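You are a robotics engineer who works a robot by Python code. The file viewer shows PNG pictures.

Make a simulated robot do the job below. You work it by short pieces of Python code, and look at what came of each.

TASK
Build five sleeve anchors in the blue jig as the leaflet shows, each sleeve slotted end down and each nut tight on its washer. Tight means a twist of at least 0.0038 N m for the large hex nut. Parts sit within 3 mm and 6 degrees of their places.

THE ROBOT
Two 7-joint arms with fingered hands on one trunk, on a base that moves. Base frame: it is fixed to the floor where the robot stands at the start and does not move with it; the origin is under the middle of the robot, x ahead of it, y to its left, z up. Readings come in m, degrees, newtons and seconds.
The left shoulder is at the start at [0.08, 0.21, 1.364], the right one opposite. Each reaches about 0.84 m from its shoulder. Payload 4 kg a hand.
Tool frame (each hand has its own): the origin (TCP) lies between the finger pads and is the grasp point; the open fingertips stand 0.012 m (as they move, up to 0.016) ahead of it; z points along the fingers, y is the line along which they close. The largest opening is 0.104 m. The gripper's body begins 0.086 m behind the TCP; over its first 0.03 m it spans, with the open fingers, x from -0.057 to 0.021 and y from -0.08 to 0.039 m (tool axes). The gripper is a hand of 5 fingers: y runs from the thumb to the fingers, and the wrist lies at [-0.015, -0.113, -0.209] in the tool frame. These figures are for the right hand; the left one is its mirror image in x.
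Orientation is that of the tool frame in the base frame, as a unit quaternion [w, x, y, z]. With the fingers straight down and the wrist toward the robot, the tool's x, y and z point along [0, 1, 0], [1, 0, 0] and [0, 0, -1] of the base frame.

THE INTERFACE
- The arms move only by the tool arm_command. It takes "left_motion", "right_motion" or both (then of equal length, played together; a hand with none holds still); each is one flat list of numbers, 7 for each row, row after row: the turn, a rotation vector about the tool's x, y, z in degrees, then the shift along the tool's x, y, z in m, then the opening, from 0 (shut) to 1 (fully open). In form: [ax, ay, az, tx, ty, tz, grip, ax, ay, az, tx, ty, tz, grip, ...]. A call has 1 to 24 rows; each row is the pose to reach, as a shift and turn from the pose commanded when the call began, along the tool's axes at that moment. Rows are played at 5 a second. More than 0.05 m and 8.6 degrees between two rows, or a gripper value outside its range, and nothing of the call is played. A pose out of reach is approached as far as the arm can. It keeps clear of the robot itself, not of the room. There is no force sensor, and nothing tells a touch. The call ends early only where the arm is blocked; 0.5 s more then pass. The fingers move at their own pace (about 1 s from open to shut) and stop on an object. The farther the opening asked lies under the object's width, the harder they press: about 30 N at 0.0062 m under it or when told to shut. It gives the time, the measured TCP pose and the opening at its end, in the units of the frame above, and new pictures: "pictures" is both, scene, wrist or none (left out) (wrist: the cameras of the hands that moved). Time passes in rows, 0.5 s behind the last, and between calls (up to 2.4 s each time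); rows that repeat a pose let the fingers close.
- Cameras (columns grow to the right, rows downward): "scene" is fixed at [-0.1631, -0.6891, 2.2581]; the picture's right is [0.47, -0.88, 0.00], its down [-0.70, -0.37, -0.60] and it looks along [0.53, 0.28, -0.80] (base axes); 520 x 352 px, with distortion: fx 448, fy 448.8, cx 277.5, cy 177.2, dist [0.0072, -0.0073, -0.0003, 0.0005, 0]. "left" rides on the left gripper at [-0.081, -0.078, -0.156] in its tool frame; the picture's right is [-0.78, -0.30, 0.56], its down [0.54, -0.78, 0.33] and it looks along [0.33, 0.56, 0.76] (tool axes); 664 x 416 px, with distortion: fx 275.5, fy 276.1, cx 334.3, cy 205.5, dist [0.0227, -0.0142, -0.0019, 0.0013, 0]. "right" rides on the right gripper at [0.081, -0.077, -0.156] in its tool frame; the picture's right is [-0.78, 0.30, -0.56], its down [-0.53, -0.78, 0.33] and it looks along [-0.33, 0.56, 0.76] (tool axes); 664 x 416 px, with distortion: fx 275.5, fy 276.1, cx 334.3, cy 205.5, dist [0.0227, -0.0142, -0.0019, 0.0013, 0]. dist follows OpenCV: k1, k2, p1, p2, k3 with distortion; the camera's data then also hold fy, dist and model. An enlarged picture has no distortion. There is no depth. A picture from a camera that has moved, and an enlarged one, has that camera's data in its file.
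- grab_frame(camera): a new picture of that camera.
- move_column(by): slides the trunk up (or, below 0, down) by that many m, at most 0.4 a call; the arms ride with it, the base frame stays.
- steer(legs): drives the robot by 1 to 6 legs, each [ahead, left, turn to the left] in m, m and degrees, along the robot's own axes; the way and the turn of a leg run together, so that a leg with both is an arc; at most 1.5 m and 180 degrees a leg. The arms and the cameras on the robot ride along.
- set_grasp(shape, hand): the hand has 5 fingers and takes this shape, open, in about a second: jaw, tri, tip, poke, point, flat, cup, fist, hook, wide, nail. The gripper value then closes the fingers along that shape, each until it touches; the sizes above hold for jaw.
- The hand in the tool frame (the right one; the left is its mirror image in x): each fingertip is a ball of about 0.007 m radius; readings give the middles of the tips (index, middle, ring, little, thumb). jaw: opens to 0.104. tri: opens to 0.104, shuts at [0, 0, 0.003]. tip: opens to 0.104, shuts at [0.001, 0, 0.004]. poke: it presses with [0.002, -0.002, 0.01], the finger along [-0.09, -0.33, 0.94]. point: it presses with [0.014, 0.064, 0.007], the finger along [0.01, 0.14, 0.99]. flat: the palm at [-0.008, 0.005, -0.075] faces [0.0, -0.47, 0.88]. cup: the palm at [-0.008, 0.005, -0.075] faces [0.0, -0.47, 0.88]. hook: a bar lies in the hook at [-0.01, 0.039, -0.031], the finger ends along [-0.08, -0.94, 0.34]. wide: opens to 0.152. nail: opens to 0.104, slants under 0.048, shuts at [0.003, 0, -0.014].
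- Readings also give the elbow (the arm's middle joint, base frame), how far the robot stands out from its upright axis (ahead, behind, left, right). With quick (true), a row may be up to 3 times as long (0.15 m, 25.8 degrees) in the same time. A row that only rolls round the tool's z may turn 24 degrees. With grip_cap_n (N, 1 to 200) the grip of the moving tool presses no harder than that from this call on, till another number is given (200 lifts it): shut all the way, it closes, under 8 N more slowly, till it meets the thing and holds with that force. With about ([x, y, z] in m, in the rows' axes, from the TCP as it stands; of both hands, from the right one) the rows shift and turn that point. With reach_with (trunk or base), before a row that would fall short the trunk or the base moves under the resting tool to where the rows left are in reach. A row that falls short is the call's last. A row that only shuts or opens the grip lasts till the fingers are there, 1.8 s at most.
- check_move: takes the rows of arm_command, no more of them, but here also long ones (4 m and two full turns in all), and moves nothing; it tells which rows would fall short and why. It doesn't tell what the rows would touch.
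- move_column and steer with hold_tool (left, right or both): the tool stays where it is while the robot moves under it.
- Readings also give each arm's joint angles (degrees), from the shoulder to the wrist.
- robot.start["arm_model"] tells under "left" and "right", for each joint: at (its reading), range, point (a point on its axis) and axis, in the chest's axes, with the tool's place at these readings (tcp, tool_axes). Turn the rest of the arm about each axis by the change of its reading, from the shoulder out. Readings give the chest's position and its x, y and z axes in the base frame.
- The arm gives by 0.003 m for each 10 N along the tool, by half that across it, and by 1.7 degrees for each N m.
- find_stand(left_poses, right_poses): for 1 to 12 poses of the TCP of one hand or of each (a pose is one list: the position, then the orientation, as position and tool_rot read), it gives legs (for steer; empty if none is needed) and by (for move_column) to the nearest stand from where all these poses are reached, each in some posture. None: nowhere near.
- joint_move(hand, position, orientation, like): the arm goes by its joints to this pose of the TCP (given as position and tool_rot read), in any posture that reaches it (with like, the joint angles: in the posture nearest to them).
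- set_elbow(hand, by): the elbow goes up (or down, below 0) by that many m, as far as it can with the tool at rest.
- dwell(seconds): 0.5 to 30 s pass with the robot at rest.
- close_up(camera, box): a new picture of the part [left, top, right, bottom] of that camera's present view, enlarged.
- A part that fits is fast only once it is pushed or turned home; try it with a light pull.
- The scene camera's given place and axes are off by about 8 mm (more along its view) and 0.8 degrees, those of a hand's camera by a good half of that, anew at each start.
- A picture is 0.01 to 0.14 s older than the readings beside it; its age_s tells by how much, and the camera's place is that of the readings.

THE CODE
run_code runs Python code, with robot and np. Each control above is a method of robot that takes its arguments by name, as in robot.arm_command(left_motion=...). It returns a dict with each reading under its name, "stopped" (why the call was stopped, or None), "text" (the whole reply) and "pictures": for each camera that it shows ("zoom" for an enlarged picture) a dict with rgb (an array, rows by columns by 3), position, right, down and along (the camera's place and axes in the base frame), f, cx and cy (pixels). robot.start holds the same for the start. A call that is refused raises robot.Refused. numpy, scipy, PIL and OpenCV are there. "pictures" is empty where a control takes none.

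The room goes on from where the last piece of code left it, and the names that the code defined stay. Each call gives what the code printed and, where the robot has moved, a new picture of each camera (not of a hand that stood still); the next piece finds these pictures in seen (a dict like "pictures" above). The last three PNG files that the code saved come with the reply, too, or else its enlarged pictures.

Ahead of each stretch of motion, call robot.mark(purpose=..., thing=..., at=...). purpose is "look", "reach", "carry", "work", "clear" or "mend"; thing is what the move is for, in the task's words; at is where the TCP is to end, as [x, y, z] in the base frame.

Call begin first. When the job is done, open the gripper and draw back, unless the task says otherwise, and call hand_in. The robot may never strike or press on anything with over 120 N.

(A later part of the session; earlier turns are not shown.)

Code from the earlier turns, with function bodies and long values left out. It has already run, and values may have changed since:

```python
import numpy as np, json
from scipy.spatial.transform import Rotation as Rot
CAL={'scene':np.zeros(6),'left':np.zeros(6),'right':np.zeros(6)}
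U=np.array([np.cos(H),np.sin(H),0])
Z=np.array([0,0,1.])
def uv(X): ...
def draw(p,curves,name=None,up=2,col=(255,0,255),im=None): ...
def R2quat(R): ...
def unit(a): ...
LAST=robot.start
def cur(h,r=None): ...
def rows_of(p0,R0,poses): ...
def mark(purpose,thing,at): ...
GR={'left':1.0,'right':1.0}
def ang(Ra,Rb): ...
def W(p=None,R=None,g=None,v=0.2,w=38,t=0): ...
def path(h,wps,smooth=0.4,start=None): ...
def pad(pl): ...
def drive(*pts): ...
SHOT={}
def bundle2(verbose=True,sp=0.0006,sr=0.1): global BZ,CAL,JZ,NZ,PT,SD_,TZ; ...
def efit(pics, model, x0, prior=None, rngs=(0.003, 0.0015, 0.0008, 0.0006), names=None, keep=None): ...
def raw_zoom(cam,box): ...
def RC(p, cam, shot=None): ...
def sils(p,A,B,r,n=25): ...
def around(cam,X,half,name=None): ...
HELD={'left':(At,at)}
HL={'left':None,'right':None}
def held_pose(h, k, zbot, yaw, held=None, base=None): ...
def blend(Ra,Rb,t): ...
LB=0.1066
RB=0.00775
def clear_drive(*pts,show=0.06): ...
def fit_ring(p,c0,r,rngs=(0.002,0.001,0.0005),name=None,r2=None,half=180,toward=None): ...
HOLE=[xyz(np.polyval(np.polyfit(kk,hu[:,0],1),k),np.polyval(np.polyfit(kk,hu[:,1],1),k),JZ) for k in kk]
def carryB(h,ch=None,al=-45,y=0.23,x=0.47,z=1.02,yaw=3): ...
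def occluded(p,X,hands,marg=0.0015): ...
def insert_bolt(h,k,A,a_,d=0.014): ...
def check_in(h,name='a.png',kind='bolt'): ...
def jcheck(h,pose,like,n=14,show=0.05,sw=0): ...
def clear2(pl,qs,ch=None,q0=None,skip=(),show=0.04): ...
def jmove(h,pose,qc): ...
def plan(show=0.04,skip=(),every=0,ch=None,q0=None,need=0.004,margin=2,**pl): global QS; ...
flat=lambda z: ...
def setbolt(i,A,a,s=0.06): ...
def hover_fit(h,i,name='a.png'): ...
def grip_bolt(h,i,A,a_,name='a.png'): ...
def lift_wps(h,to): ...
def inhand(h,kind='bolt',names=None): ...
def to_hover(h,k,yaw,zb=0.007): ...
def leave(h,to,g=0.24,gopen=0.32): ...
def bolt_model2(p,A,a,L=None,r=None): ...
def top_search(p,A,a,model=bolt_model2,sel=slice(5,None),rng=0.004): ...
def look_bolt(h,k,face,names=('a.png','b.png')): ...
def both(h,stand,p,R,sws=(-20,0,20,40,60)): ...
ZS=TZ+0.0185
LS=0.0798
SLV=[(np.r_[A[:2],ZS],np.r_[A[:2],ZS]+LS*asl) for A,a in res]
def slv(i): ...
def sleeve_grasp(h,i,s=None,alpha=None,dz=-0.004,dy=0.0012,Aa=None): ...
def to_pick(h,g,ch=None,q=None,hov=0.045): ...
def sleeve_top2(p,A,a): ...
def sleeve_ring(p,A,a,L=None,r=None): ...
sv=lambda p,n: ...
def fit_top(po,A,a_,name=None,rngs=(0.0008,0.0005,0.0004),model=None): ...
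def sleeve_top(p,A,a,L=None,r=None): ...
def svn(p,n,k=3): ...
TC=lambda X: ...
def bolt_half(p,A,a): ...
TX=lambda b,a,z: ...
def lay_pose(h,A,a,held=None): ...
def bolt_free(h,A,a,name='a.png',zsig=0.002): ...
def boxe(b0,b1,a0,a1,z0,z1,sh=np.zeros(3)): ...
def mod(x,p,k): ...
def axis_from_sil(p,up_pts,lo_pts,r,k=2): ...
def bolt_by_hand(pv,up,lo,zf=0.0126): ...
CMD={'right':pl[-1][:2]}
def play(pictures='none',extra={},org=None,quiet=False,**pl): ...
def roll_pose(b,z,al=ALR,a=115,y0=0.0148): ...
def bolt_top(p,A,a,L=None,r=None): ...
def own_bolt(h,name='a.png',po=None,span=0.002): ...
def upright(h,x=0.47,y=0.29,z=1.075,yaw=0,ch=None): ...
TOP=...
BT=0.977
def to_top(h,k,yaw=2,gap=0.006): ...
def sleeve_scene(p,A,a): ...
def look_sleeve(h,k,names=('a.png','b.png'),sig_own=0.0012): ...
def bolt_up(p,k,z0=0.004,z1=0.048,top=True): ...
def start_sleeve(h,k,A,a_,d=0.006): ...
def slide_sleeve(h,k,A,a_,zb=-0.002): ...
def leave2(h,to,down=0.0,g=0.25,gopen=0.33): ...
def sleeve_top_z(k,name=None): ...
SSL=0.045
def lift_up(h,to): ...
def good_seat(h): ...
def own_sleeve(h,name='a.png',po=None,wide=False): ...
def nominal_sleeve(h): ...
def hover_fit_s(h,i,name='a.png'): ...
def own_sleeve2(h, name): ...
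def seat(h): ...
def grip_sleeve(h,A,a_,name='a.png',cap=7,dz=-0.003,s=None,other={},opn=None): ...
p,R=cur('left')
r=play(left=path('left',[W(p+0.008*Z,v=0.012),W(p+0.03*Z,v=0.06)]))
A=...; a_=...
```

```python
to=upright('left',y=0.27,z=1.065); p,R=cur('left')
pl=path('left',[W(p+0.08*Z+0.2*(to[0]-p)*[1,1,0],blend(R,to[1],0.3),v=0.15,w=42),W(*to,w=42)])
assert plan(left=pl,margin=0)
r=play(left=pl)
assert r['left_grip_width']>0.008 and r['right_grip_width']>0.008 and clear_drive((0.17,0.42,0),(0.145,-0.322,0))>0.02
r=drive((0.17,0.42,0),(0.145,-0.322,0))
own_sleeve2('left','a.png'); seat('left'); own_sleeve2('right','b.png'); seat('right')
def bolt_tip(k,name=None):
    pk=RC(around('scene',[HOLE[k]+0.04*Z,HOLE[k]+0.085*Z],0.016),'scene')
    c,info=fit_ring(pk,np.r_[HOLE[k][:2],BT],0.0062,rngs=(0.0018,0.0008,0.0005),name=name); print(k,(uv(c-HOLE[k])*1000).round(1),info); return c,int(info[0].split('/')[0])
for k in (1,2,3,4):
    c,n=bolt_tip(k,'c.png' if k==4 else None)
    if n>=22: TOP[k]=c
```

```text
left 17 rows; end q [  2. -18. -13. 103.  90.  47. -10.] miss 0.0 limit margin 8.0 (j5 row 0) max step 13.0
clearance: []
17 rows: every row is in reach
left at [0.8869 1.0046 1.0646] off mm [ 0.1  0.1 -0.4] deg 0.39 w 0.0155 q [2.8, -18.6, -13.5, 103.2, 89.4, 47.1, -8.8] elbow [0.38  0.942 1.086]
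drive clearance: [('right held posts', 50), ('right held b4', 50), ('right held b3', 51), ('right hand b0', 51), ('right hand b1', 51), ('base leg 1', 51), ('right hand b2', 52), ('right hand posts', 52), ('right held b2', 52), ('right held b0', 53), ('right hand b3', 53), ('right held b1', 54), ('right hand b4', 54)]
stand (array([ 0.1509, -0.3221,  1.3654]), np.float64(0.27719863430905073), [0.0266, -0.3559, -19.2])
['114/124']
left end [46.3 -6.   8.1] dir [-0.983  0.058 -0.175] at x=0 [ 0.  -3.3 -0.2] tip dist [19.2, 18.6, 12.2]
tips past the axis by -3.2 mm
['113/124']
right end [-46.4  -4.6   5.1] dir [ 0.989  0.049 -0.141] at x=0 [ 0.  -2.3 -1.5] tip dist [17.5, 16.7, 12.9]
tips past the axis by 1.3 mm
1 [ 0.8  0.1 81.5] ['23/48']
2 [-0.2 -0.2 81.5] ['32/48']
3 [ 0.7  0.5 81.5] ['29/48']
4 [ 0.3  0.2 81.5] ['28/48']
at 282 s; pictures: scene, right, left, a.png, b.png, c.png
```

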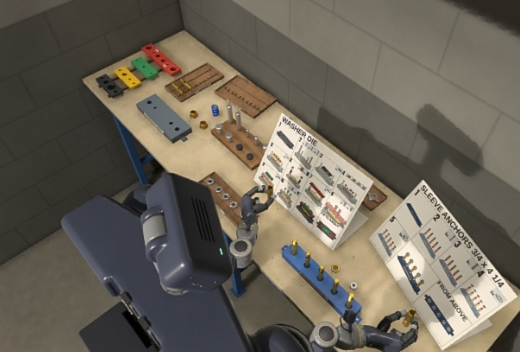

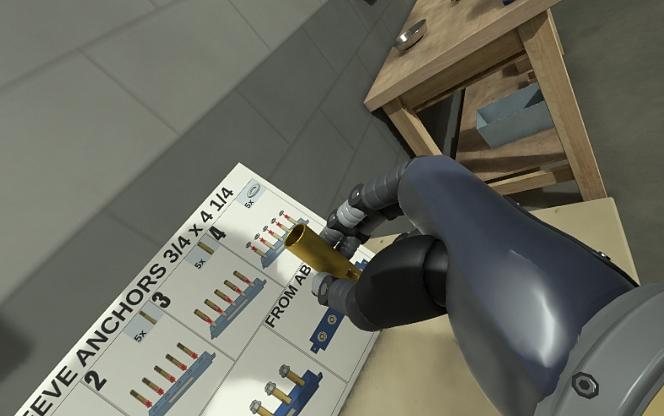

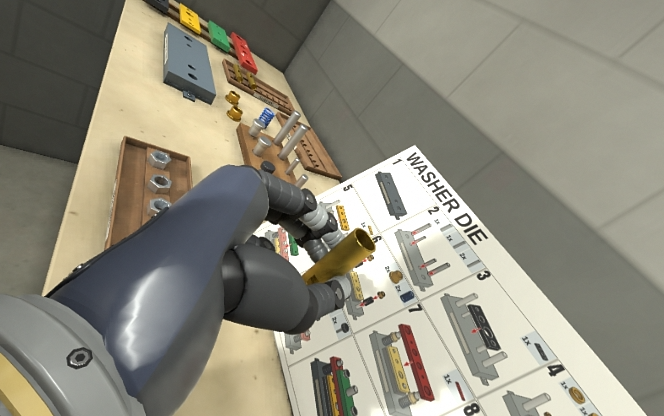

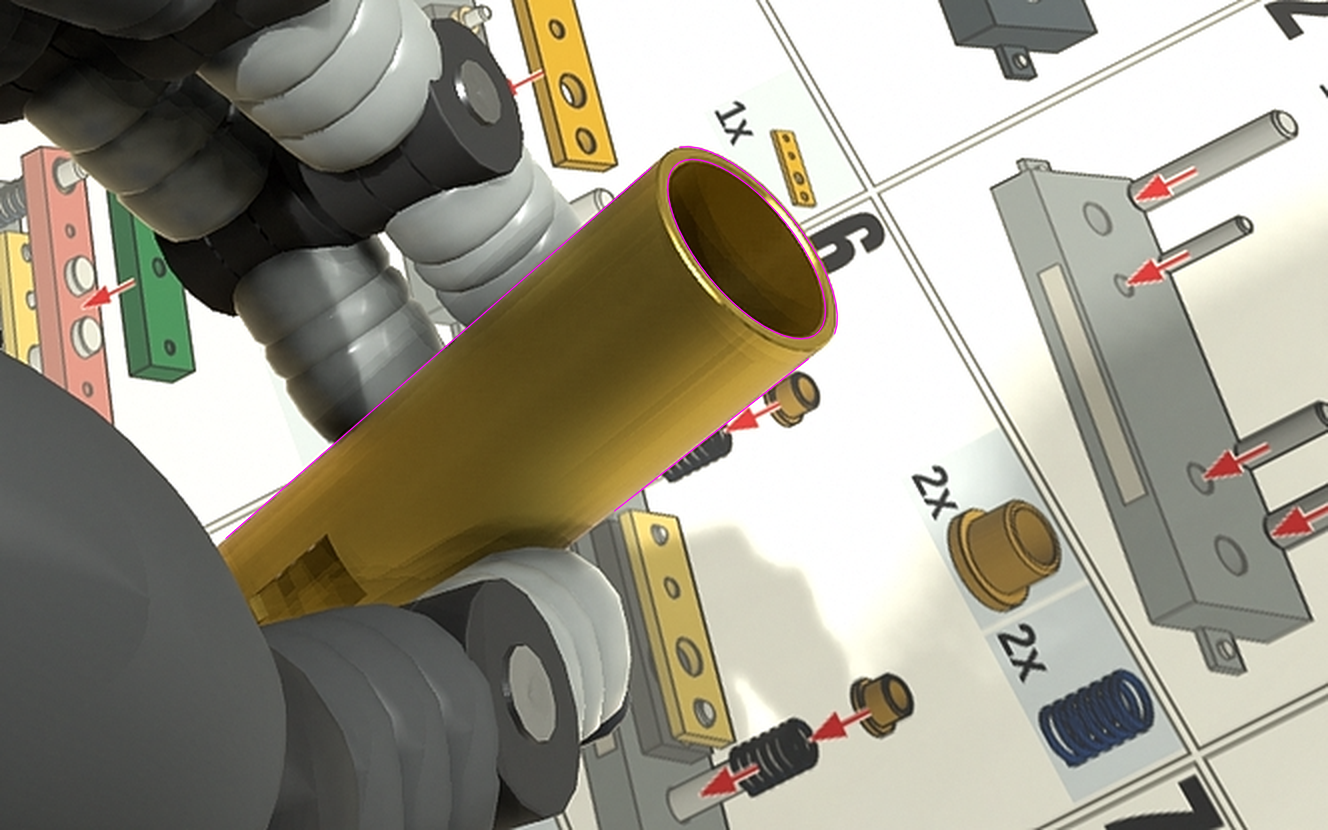

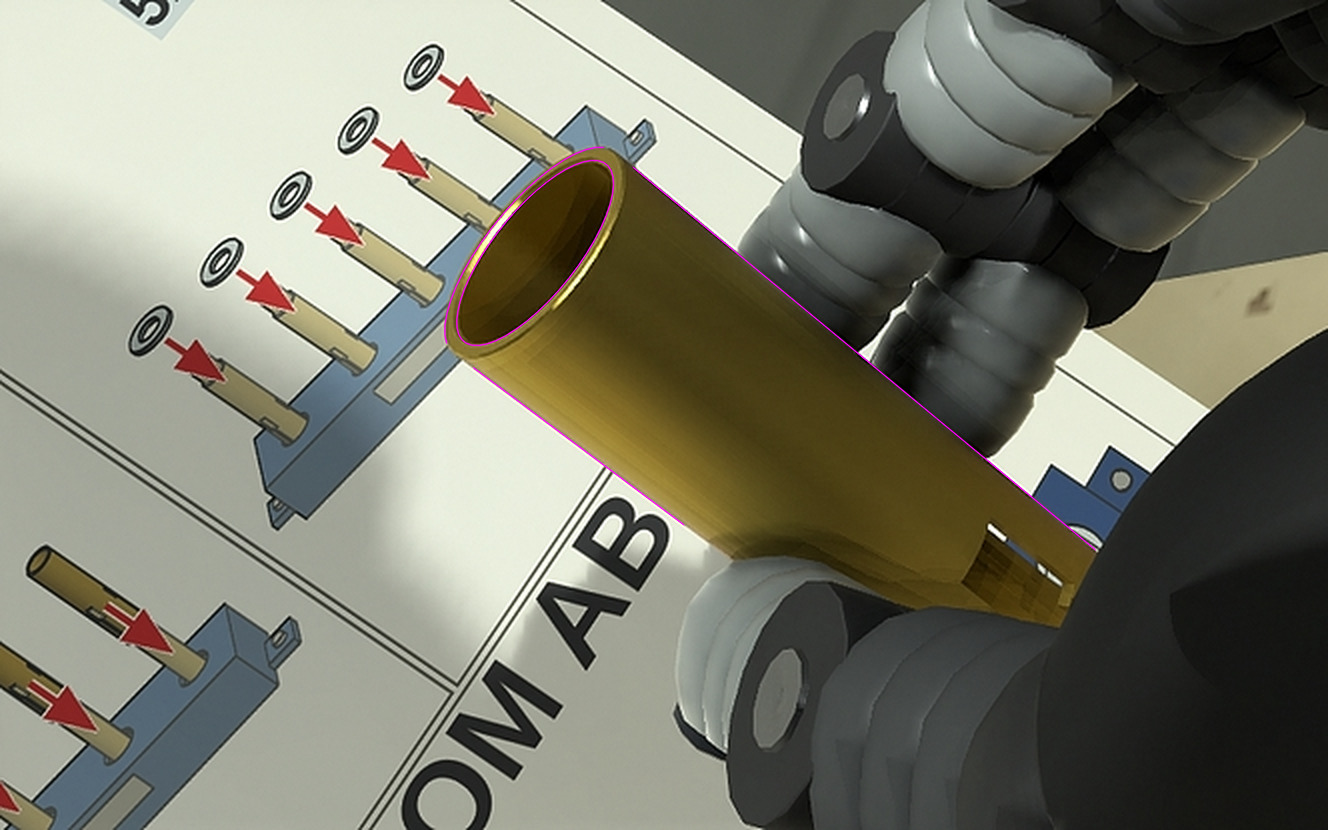

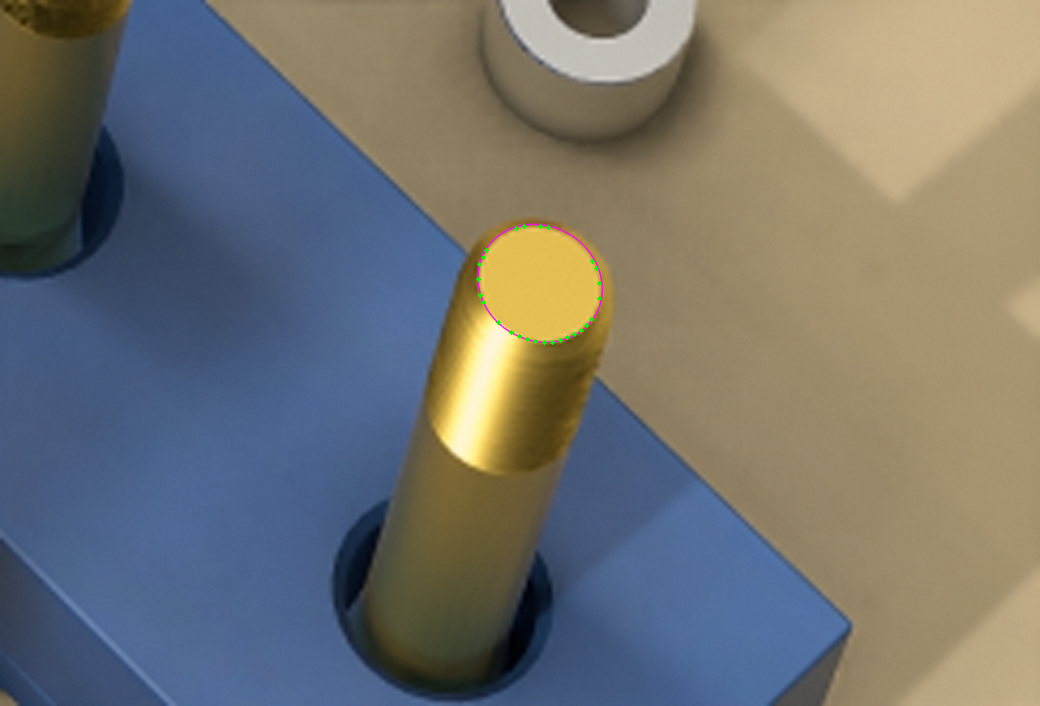

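```python
r=robot.close_up(camera='left',box=[300,210,410,310]); print([k for k in r.keys()]); print(r['text'][:600])
r2=robot.grab_frame(camera='left'); print([k for k in r2.keys()]); print(r2['text'][:900])
for h in ('left','right'):
    p,R=cur(h)
    for nm,pic in (('frame',robot.grab_frame(camera=h)['pictures'][h]),('zoom',raw_zoom(h,[300,200,400,300])),('seen',seen[h])):
        print(h,nm,(R.T@(np.array(pic['position'])-p)*1000).round(2))
```

```text
['stopped', 'text', '4.16 times; it has an f, cx and cy of its own', 'pictures']
4.16 times; it has an f, cx and cy of its own
['stopped', 'text', 'taken', 'pictures']
taken
left frame [ -81.65  -78.37 -156.57]
left zoom [ -81.65  -78.37 -156.57]
left seen [ -81.65  -78.37 -156.57]
right frame [  79.86  -78.91 -155.61]
right zoom [  79.86  -78.91 -155.61]
right seen [  79.86  -78.91 -155.61]
at 282 s; pictures: 611_zoom.png, 614_zoom.png, 616_zoom.png
```

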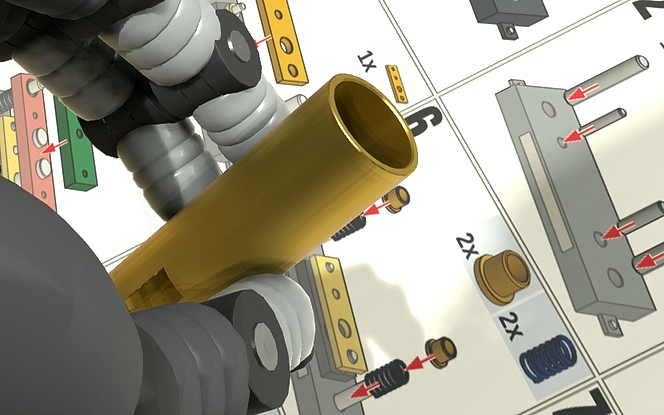

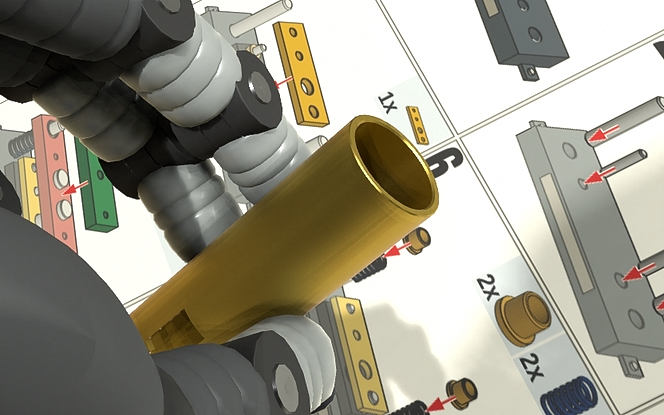

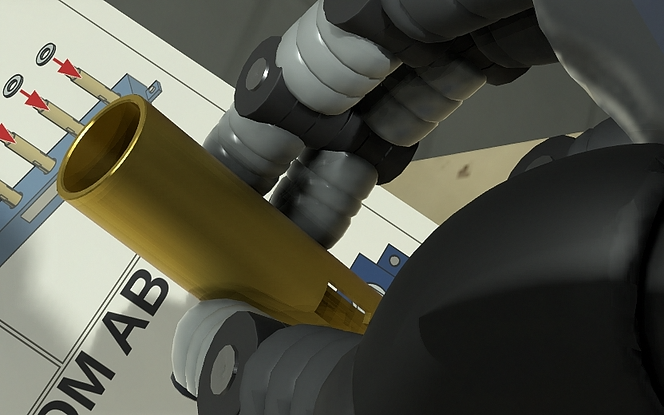

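```python
def mount(h,r,pic):
    p,R=cur(h,r); Rm=np.c_[pic['right'],pic['down'],pic['along']]; u_,_,vt=np.linalg.svd(Rm); Rm=u_@vt
    return R.T@(np.array(pic['position'])-p),R.T@Rm
print(type(SHOT),list(SHOT.keys()))
k0=list(SHOT.keys())[0]; print({k:(type(v).__name__) for k,v in SHOT[k0].items()} if isinstance(SHOT[k0],dict) else type(SHOT[k0]))
print([k for k in robot.start.keys()])
for h in ('left','right'):
    for nm,r_,pic in (('start',robot.start,robot.start['pictures'].get(h)),('now',LAST,seen[h])):
        if pic is None: continue
        t,Rm=mount(h,r_,pic); print(h,nm,(t*1000).round(2),Rm.T.round(4).tolist())
print({k:v for k,v in seen['left'].items() if k!='rgb'})
print(CAL)
cands=[n for n,v in globals().items() if isinstance(v,dict) and 'left_position' in v]; print(cands)
```

```text
<class 'dict'> ['L1', 'R1', 'L0', 'R0', 'L2', 'R2', 'R3', 'L3', 'R4', 'R5', 'R6']
<class 'tuple'>
['stopped', 'text', 'time_s', 'left_position', 'left_tool_rot', 'left_grip_width', 'left_shape', 'left_fingertips', 'left_joint angles', 'left_elbow', 'right_position', 'right_tool_rot', 'right_grip_width', 'right_shape', 'right_fingertips', 'right_joint angles', 'right_elbow', 'trunk travel left (down, up)', 'robot x, y, heading', 'stands out', 'chest position', 'chest axes', 'pictures', 'arm_model']
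left start [ -81.62  -76.92 -156.08] [[-0.7756, -0.2965, 0.5572], [0.5351, -0.7772, 0.3311], [0.3349, 0.555, 0.7615]]
left now [ -81.65  -78.37 -156.57] [[-0.7763, -0.296, 0.5566], [0.5343, -0.7776, 0.3316], [0.3346, 0.5548, 0.7617]]
right start [  80.72  -76.82 -154.28] [[-0.7757, 0.2949, -0.5579], [-0.5345, -0.7771, 0.3323], [-0.3356, 0.556, 0.7605]]
right now [  79.86  -78.91 -155.61] [[-0.7749, 0.2963, -0.5584], [-0.5361, -0.7761, 0.3321], [-0.3349, 0.5567, 0.7602]]
{'position': array([ 0.4084, -0.2897,  1.1672]), 'right': array([ 0.532 , -0.5631,  0.6324]), 'down': array([-0.0441, -0.7643, -0.6434]), 'along': array([ 0.8456,  0.3145, -0.4314]), 'f': 275.5, 'cx': 334.3, 'cy': 205.5, 'fy': 276.1, 'dist': array([ 0.0227, -0.0142, -0.0019,  0.0013,  0.    ]), 'model': 'radial', 'age_s': 0.094}
{'scene': array([ 0.0012,  0.0004,  0.0055,  0.0044, -0.0104, -0.0043]), 'left': array([ 0.0028, -0.0056, -0.0036, -0.0015, -0.0002,  0.0011]), 'right': array([ 0.0004, -0.0033,  0.0009,  0.0046,  0.0064, -0.0012])}
['r_', 'LAST']
at 282 s; pictures: none, as the robot has not moved
```

```python
MNT={}
for h in ('left','right'):
    Rs=Rot.from_matrix([mount(h,robot.start,robot.start['pictures'][h])[1],mount(h,LAST,seen[h])[1]]).mean().as_matrix()
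    MNT[h]=(np.array([0.0812 if h=='right' else -0.0812,-0.0775,-0.1558]),Rs)
LOG=[]
def sync(hands=('left','right')):
    for h in hands:
        pic=robot.grab_frame(camera=h)['pictures'][h]; Rm=np.c_[pic['right'],pic['down'],pic['along']]; u_,_,vt=np.linalg.svd(Rm); R=u_@vt@MNT[h][1].T; p=np.array(pic['position'])-R@MNT[h][0]
        raw=LAST.setdefault(h+'_raw',cur(h)); LOG.append((LAST['time_s'],h,raw[0],p,mount(h,{h+'_position':raw[0],h+'_tool_rot':R2quat(raw[1])},pic)[0]))
        LAST[h+'_position']=p; LAST[h+'_tool_rot']=R2quat(R)
def upd(r):
    global LAST
    LAST=r
    if r.get('stopped'): print('STOPPED:',r['stopped'])
    sync(); return r
def play(pictures='none',extra={},org=None,quiet=False,**pl):
    global LAST
    pl,n=pad(pl); org={h:(org or {}).get(h) or cur(h) for h in pl}; nc=int(np.ceil(n/24)); cuts=np.linspace(0,n,nc+1).round().astype(int)
    for a,b in zip(cuts[:-1],cuts[1:]):
        r=robot.arm_command(pictures=pictures if b==n else 'none',**extra,**{h+'_motion':rows_of(*org[h],v[a:b]) for h,v in pl.items()})
        for h,v in pl.items(): org[h]=v[b-1][:2]; GR[h]=v[b-1][2]; CMD[h]=org[h]
        if r.get('stopped'): break
    upd(r)
    for h,v in pl.items():
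        p,R=cur(h)
        if not quiet: print(h,'at',uv(p),'off mm',(uv(p-v[-1][0])*1000).round(1),'raw off',(uv(r[h+'_raw'][0]-v[-1][0])*1000).round(1),'deg',round(ang(R,v[-1][1]),2),'w',r[h+'_grip_width'],'q',r[h+'_joint angles'],'elbow',uv(r[h+'_elbow']).round(3))
    return r
sync()
own_sleeve2('left',None); seat('left'); own_sleeve2('right',None); seat('right')
pl=path('right',to_top('right',4,yaw=-2))
if plan(right=pl,margin=0,need=0.002):
    mark('carry','sleeve',held_pose('right',4,JZ-0.012,-2)[0]); r=play(right=pl); own_sleeve2('right',None); A,a_=look_sleeve('right',4)
```

```text
['114/124']
left end [46.7 -5.2  8.7] dir [-0.983  0.058 -0.175] at x=0 [ 0.  -2.4  0.3] tip dist [18.2, 17.7, 12.9]
tips past the axis by -1.9 mm
['114/124']
right end [-45.1  -3.3   5. ] dir [ 0.989  0.05  -0.142] at x=0 [ 0.  -1.  -1.5] tip dist [16.3, 15.5, 14.1]
tips past the axis by 3.9 mm
right 10 rows; end q [-29.  -4. -20.  84.  93.  88.   2.] miss 0.0 limit margin 27.0 (j6 row 8) max step 8.0
clearance: [('right held b4', 5, 9), ('right hand b4', 34, 9)]
10 rows: every row is in reach
right at [ 0.5988 -0.4505  1.0279] off mm [ 2.  -1.2 -0.6] raw off [ 0.2 -1.7 -1.6] deg 0.19 w 0.0143 q [-27.3, -4.3, -21.9, 84.6, 92.9, 88.0, 1.8] elbow [ 0.198 -0.562  1.066]
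['107/124']
right end [-45.   -5.4   2.2] dir [ 0.992  0.089 -0.084] at x=0 [ 0.  -1.3 -1.6] tip dist [16.2, 16.1, 15.9]
right end [-45.   -5.    2.8] dir [ 0.992  0.085 -0.092] at x=0 [ 0.  -1.2 -1.4] tip dist [16.1, 15.9, 16.0]
['63/160', '105/124'] reading error [ 1.7 -1.9 -0.6] bottom - bolt top [ 1.15 -1.53  5.14] tilt [ 2.94 -1.98] sd [0.65 0.07 1.35 0.12 0.1 ]
at 285 s; pictures: scene, right, a.png, b.png
```

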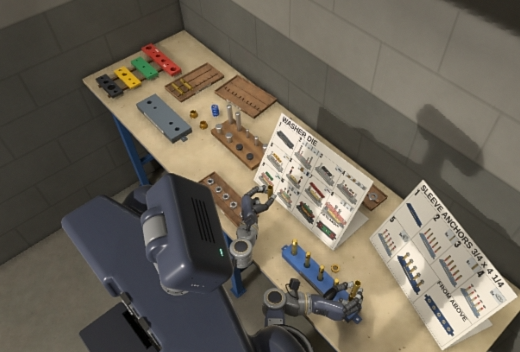

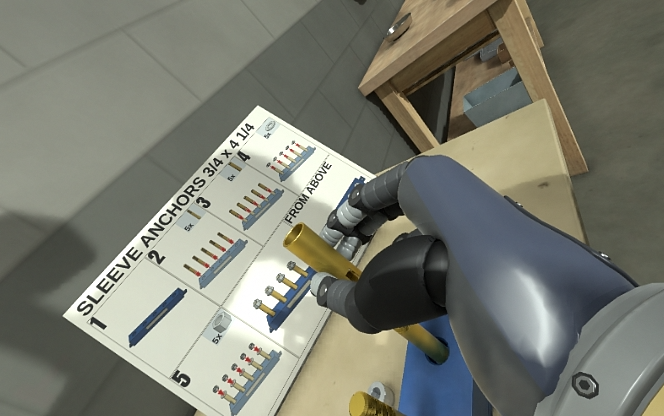

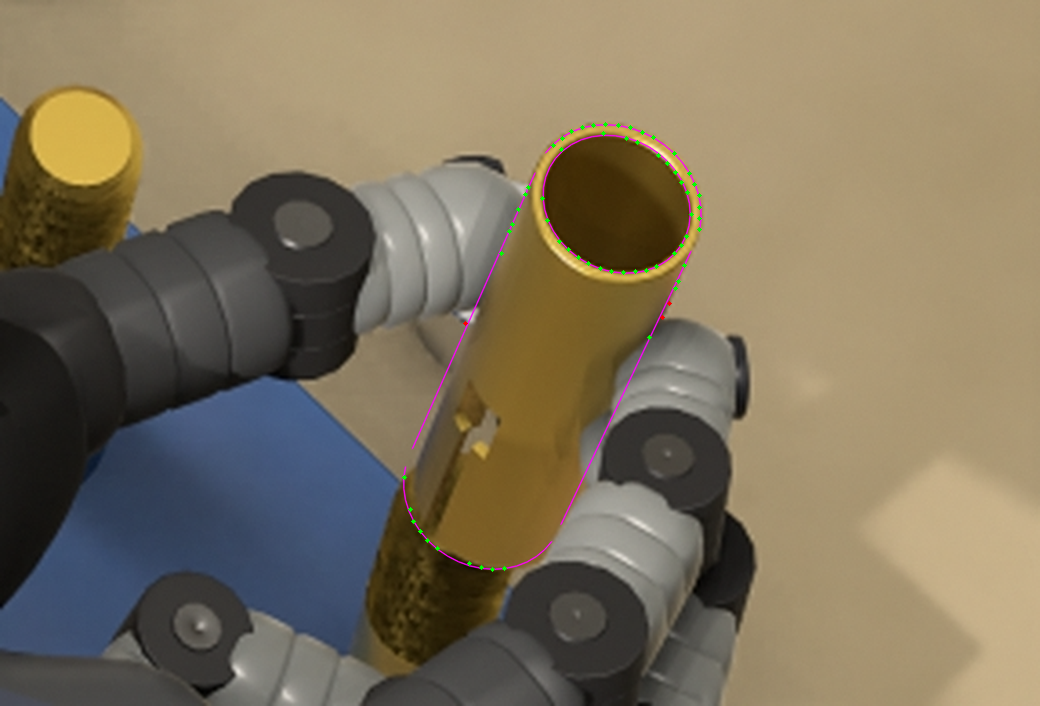

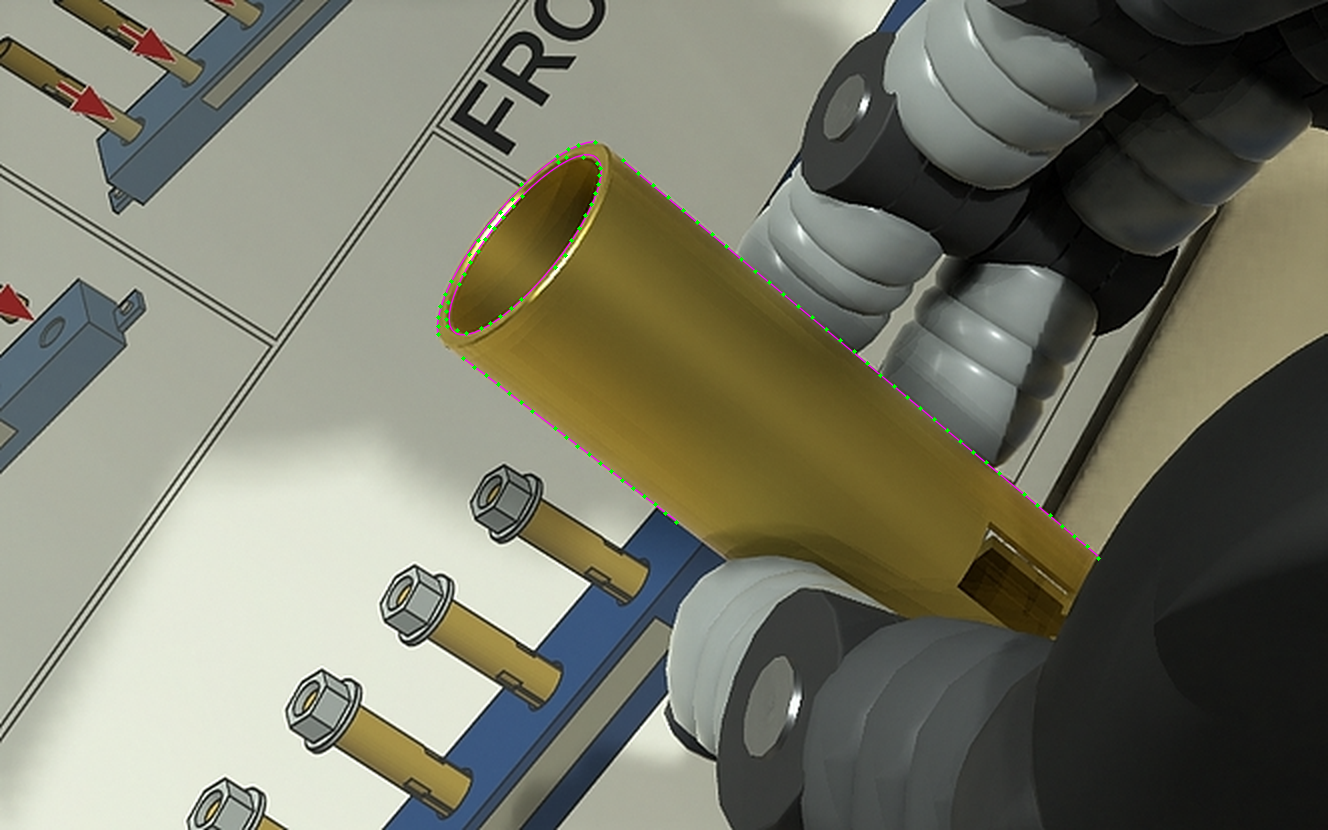

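```python
r=start_sleeve('right',4,A,a_,0.007); own_sleeve2('right',None); A,a_=look_sleeve('right',4)
```

```text
right at [ 0.5939 -0.4469  1.0187] off mm [-1.4  0.5  2.9] raw off [-2.7 -0.4  2.8] deg 0.31 w 0.0142 q [-27.9, -3.6, -22.7, 79.4, 90.0, 89.9, 7.1] elbow [ 0.202 -0.561  1.064]
['110/124']
right end [-42.  -10.6   0.2] dir [ 0.975  0.22  -0.038] at x=0 [ 0.  -1.1 -1.4] tip dist [16.0, 16.4, 14.5]
right end [-42.2 -10.1   0.9] dir [ 0.976  0.216 -0.042] at x=0 [ 0.  -0.8 -1. ] tip dist [15.6, 15.9, 14.7]
['66/160', '104/124'] reading error [ 1.3 -2.2  0.1] bottom - bolt top [-3.32  5.81 -0.95] tilt [ 2.46 -7.96] sd [0.49 0.06 1.03 0.14 0.12]
at 287 s; pictures: scene, right, a.png, b.png
```

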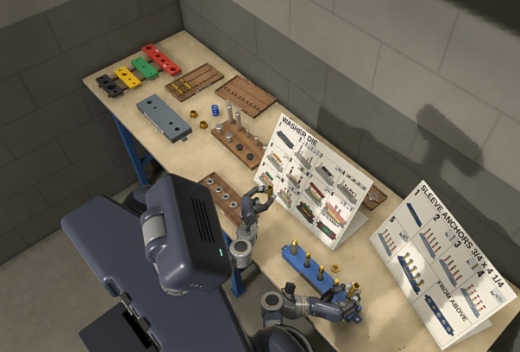

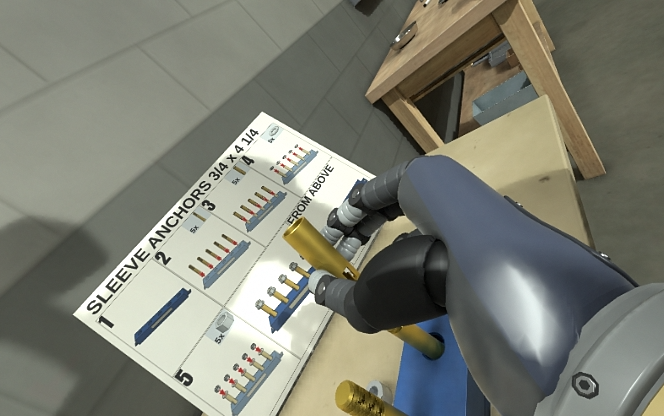

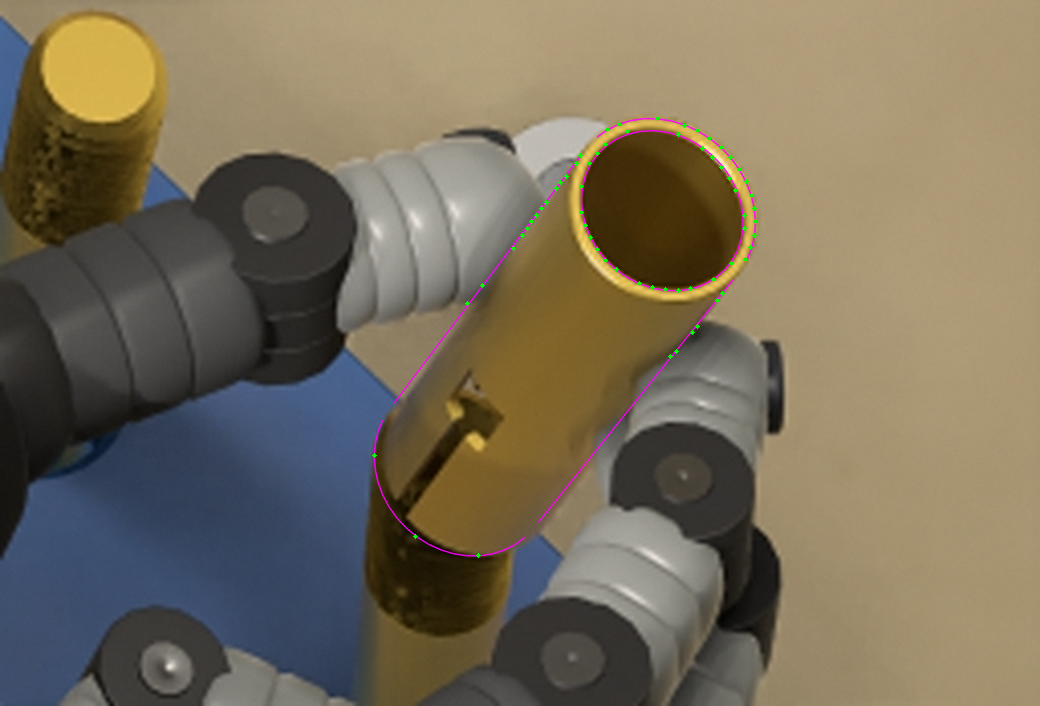

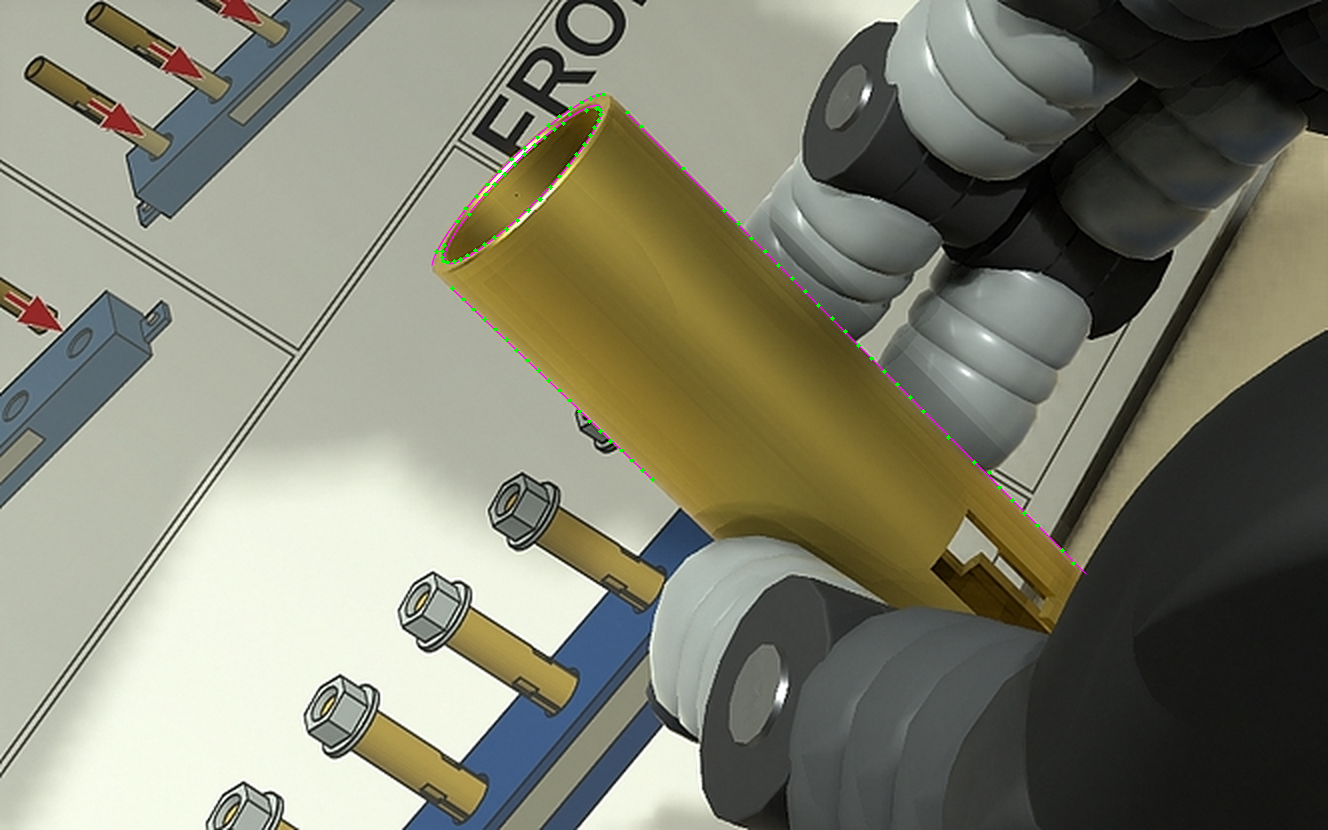

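```python
def bolt_lean(k,name=None,z1=0.068):
    pk=RC(around('scene',[HOLE[k],HOLE[k]+0.1*Z],0.02),'scene'); pj=RC(raw_zoom('right',[340,290,500,416]) if k>=3 else raw_zoom('left',[170,280,330,416]),'right' if k>=3 else 'left')
    base=np.r_[HOLE[k][:2],BT-LB]; best=None
    for t in np.arange(-0.006,0.0061,0.002):
        e=unit(np.cross(Z,pk['position']-base)); f=lambda x,p,k_:sils(p,base+x[1]*e+unit(LB*Z+(t+x[0])*e)*0.034,base+x[1]*e+unit(LB*Z+(t+x[0])*e)*(0.026+z1),RB,30)
        x,info,sd=efit([pk],f,[0,0],prior=lambda x:x[1:]/0.0004,rngs=(0.0012,0.0005)); n=int(info[0].split('/')[0])
        if best is None or n>best[0]: best=(n,(t+x[0]+x[1])*e,f(x,pk,0))
    if name: draw(pk,best[2],name)
    print('bolt tip moved sideways (scene) by',(uv(best[1])*1000).round(1),best[0])
bolt_lean(4,'c.png')
p,R=CMD['right']; mark('mend','sleeve',p+0.004*Z)
r=play(right=path('right',[W(p+0.0045*Z,v=0.008),W(t=0.3)],start=(p,R,0.0)),org=CMD)
own_sleeve2('right',None); A,a_=look_sleeve('right',4); bolt_lean(4)
```

```text
bolt tip moved sideways (scene) by [-1.4  2.9 -0. ] 9
right at [ 0.5939 -0.447   1.0204] off mm [-1.4  0.4  0.1] raw off [-2.9 -1.6  0.1] deg 0.36 w 0.0142 q [-27.9, -3.7, -22.6, 80.3, 90.1, 89.8, 6.2] elbow [ 0.202 -0.561  1.064]
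['88/124']
right end [-39.3  -4.8  -0.7] dir [ 0.995  0.086 -0.051] at x=0 [ 0.  -1.4 -2.7] tip dist [17.0, 17.7, 14.1]
right end [-39.3  -4.8  -0.7] dir [ 0.995  0.086 -0.052] at x=0 [ 0.  -1.4 -2.7] tip dist [17.0, 17.8, 14.1]
['44/160', '87/124'] reading error [-0.1 -2.5  0.1] bottom - bolt top [-6.31  0.37  4.12] tilt [ 2.42 -0.47] sd [0.52 0.07 1.08 0.27 0.17]
bolt tip moved sideways (scene) by [-0.2  0.4 -0. ] 16
at 288 s; pictures: scene, right, c.png, a.png, b.png
```

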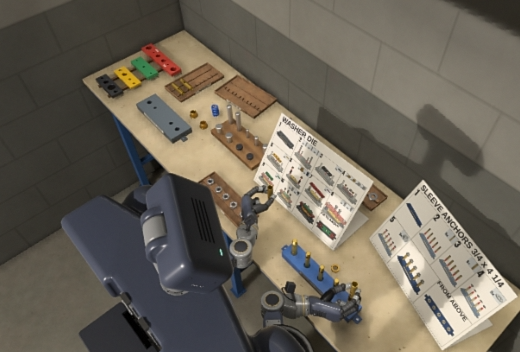

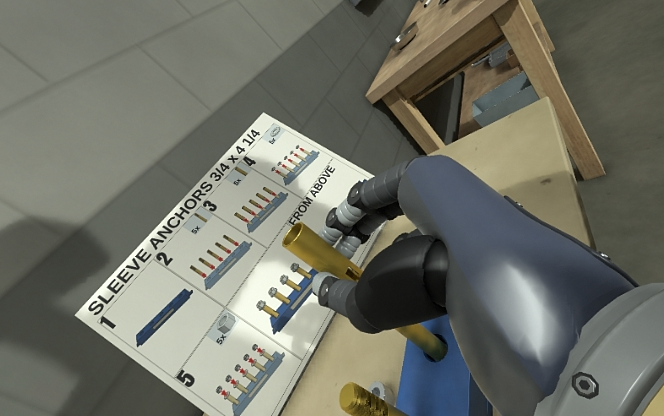

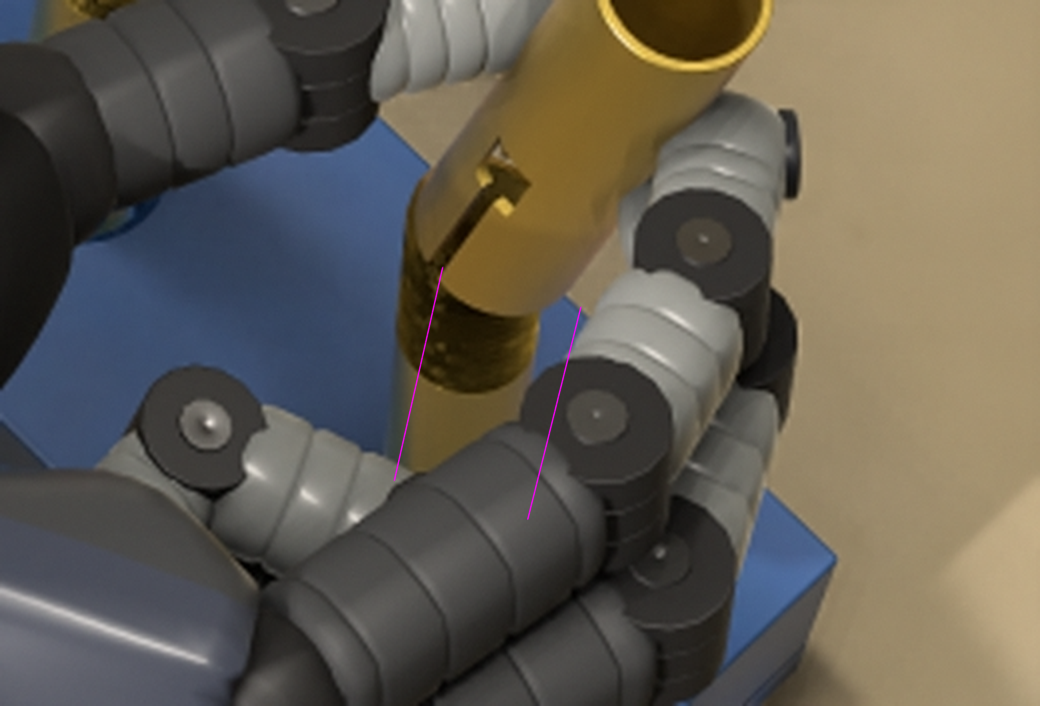

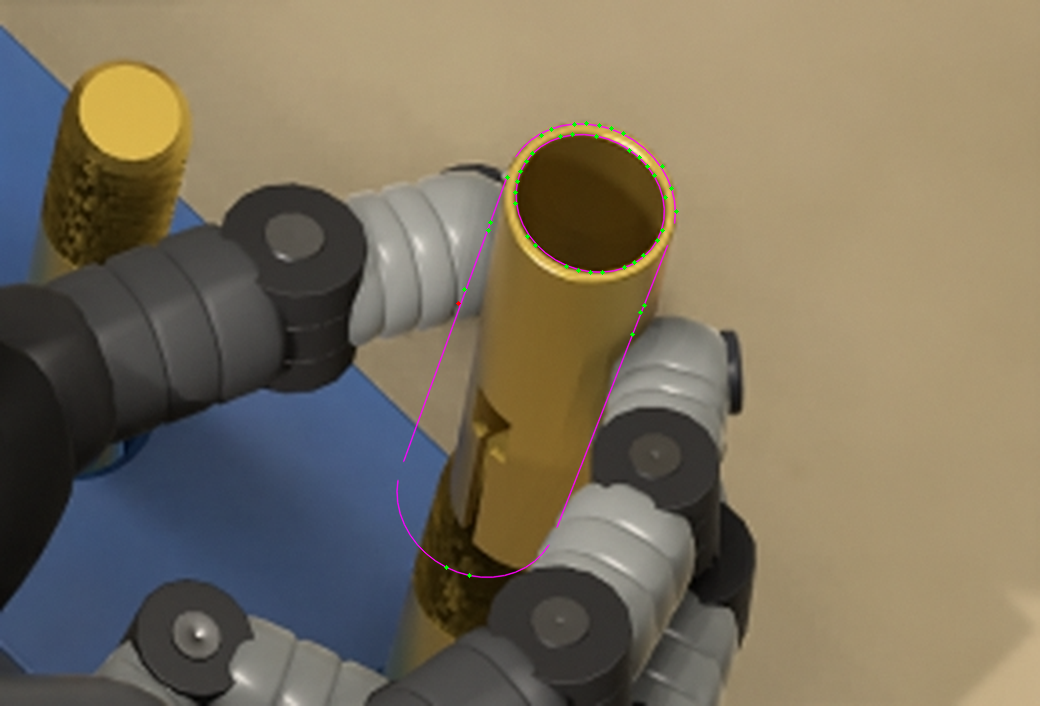

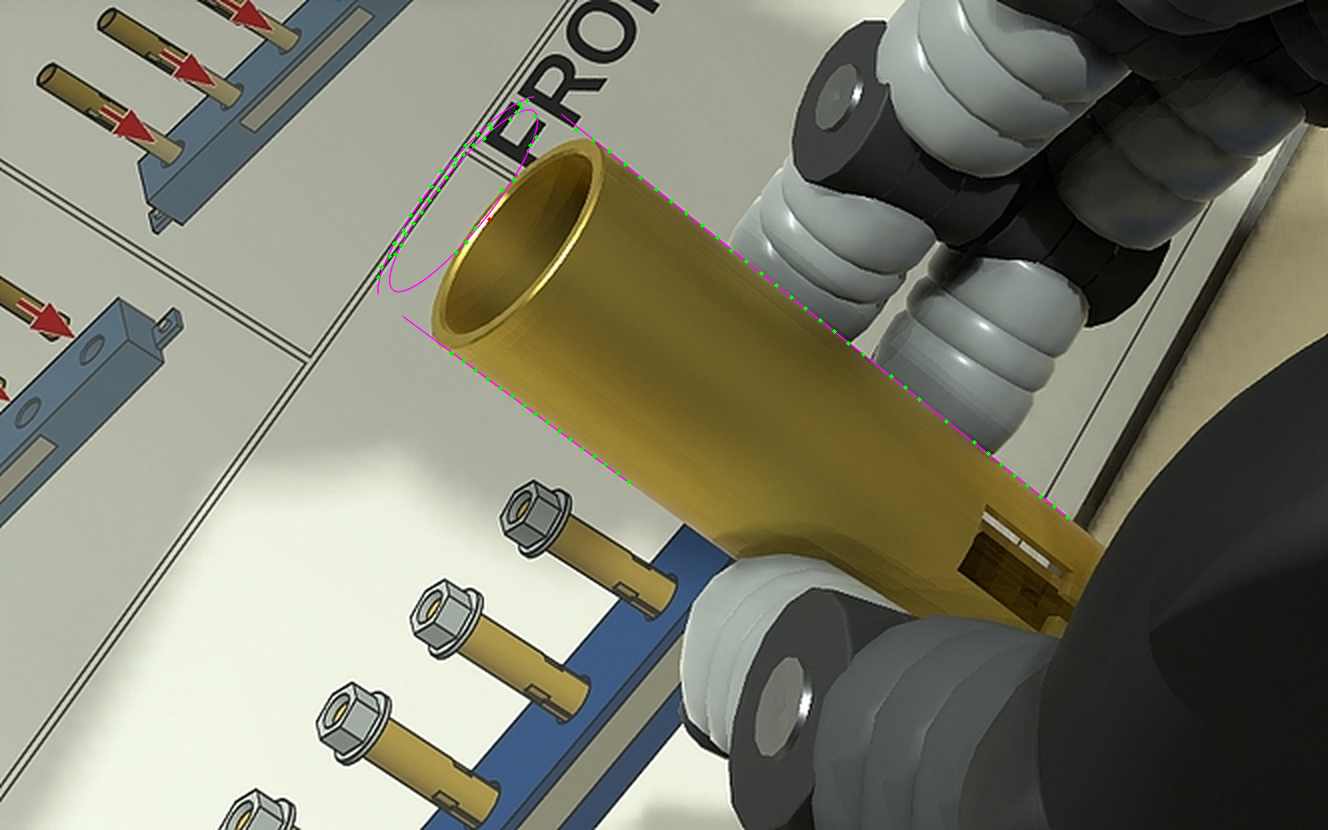

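```python
HELD['right']=(np.array([-0.045,-0.004,0.0035]),unit(np.array([0.992,0.07,-0.1])))
A,a_=own_sleeve('right','b.png')
pz=RC(around('scene',[A-0.02*Z,A+0.035*a_],0.016),'scene'); svn(pz,'a.png',2)
draw(pz,sleeve_scene(pz,A,a_)+bolt_up(pz,4,z0=0.04,z1=0.078),'c.png')
print((uv(A-np.r_[TOP[4][:2],BT])*1000).round(2),np.degrees(uv(a_)[:2]).round(2))
```

```text
['101/124']
right end [-44.4  -3.1   3.1] dir [ 0.993  0.056 -0.101] at x=0 [ 0.  -0.6 -1.4] tip dist [16.2, 16.3, 14.3]
[-3.01  0.73 -1.22] [-0.34  1.32]
at 288 s; pictures: b.png, a.png, c.png
```

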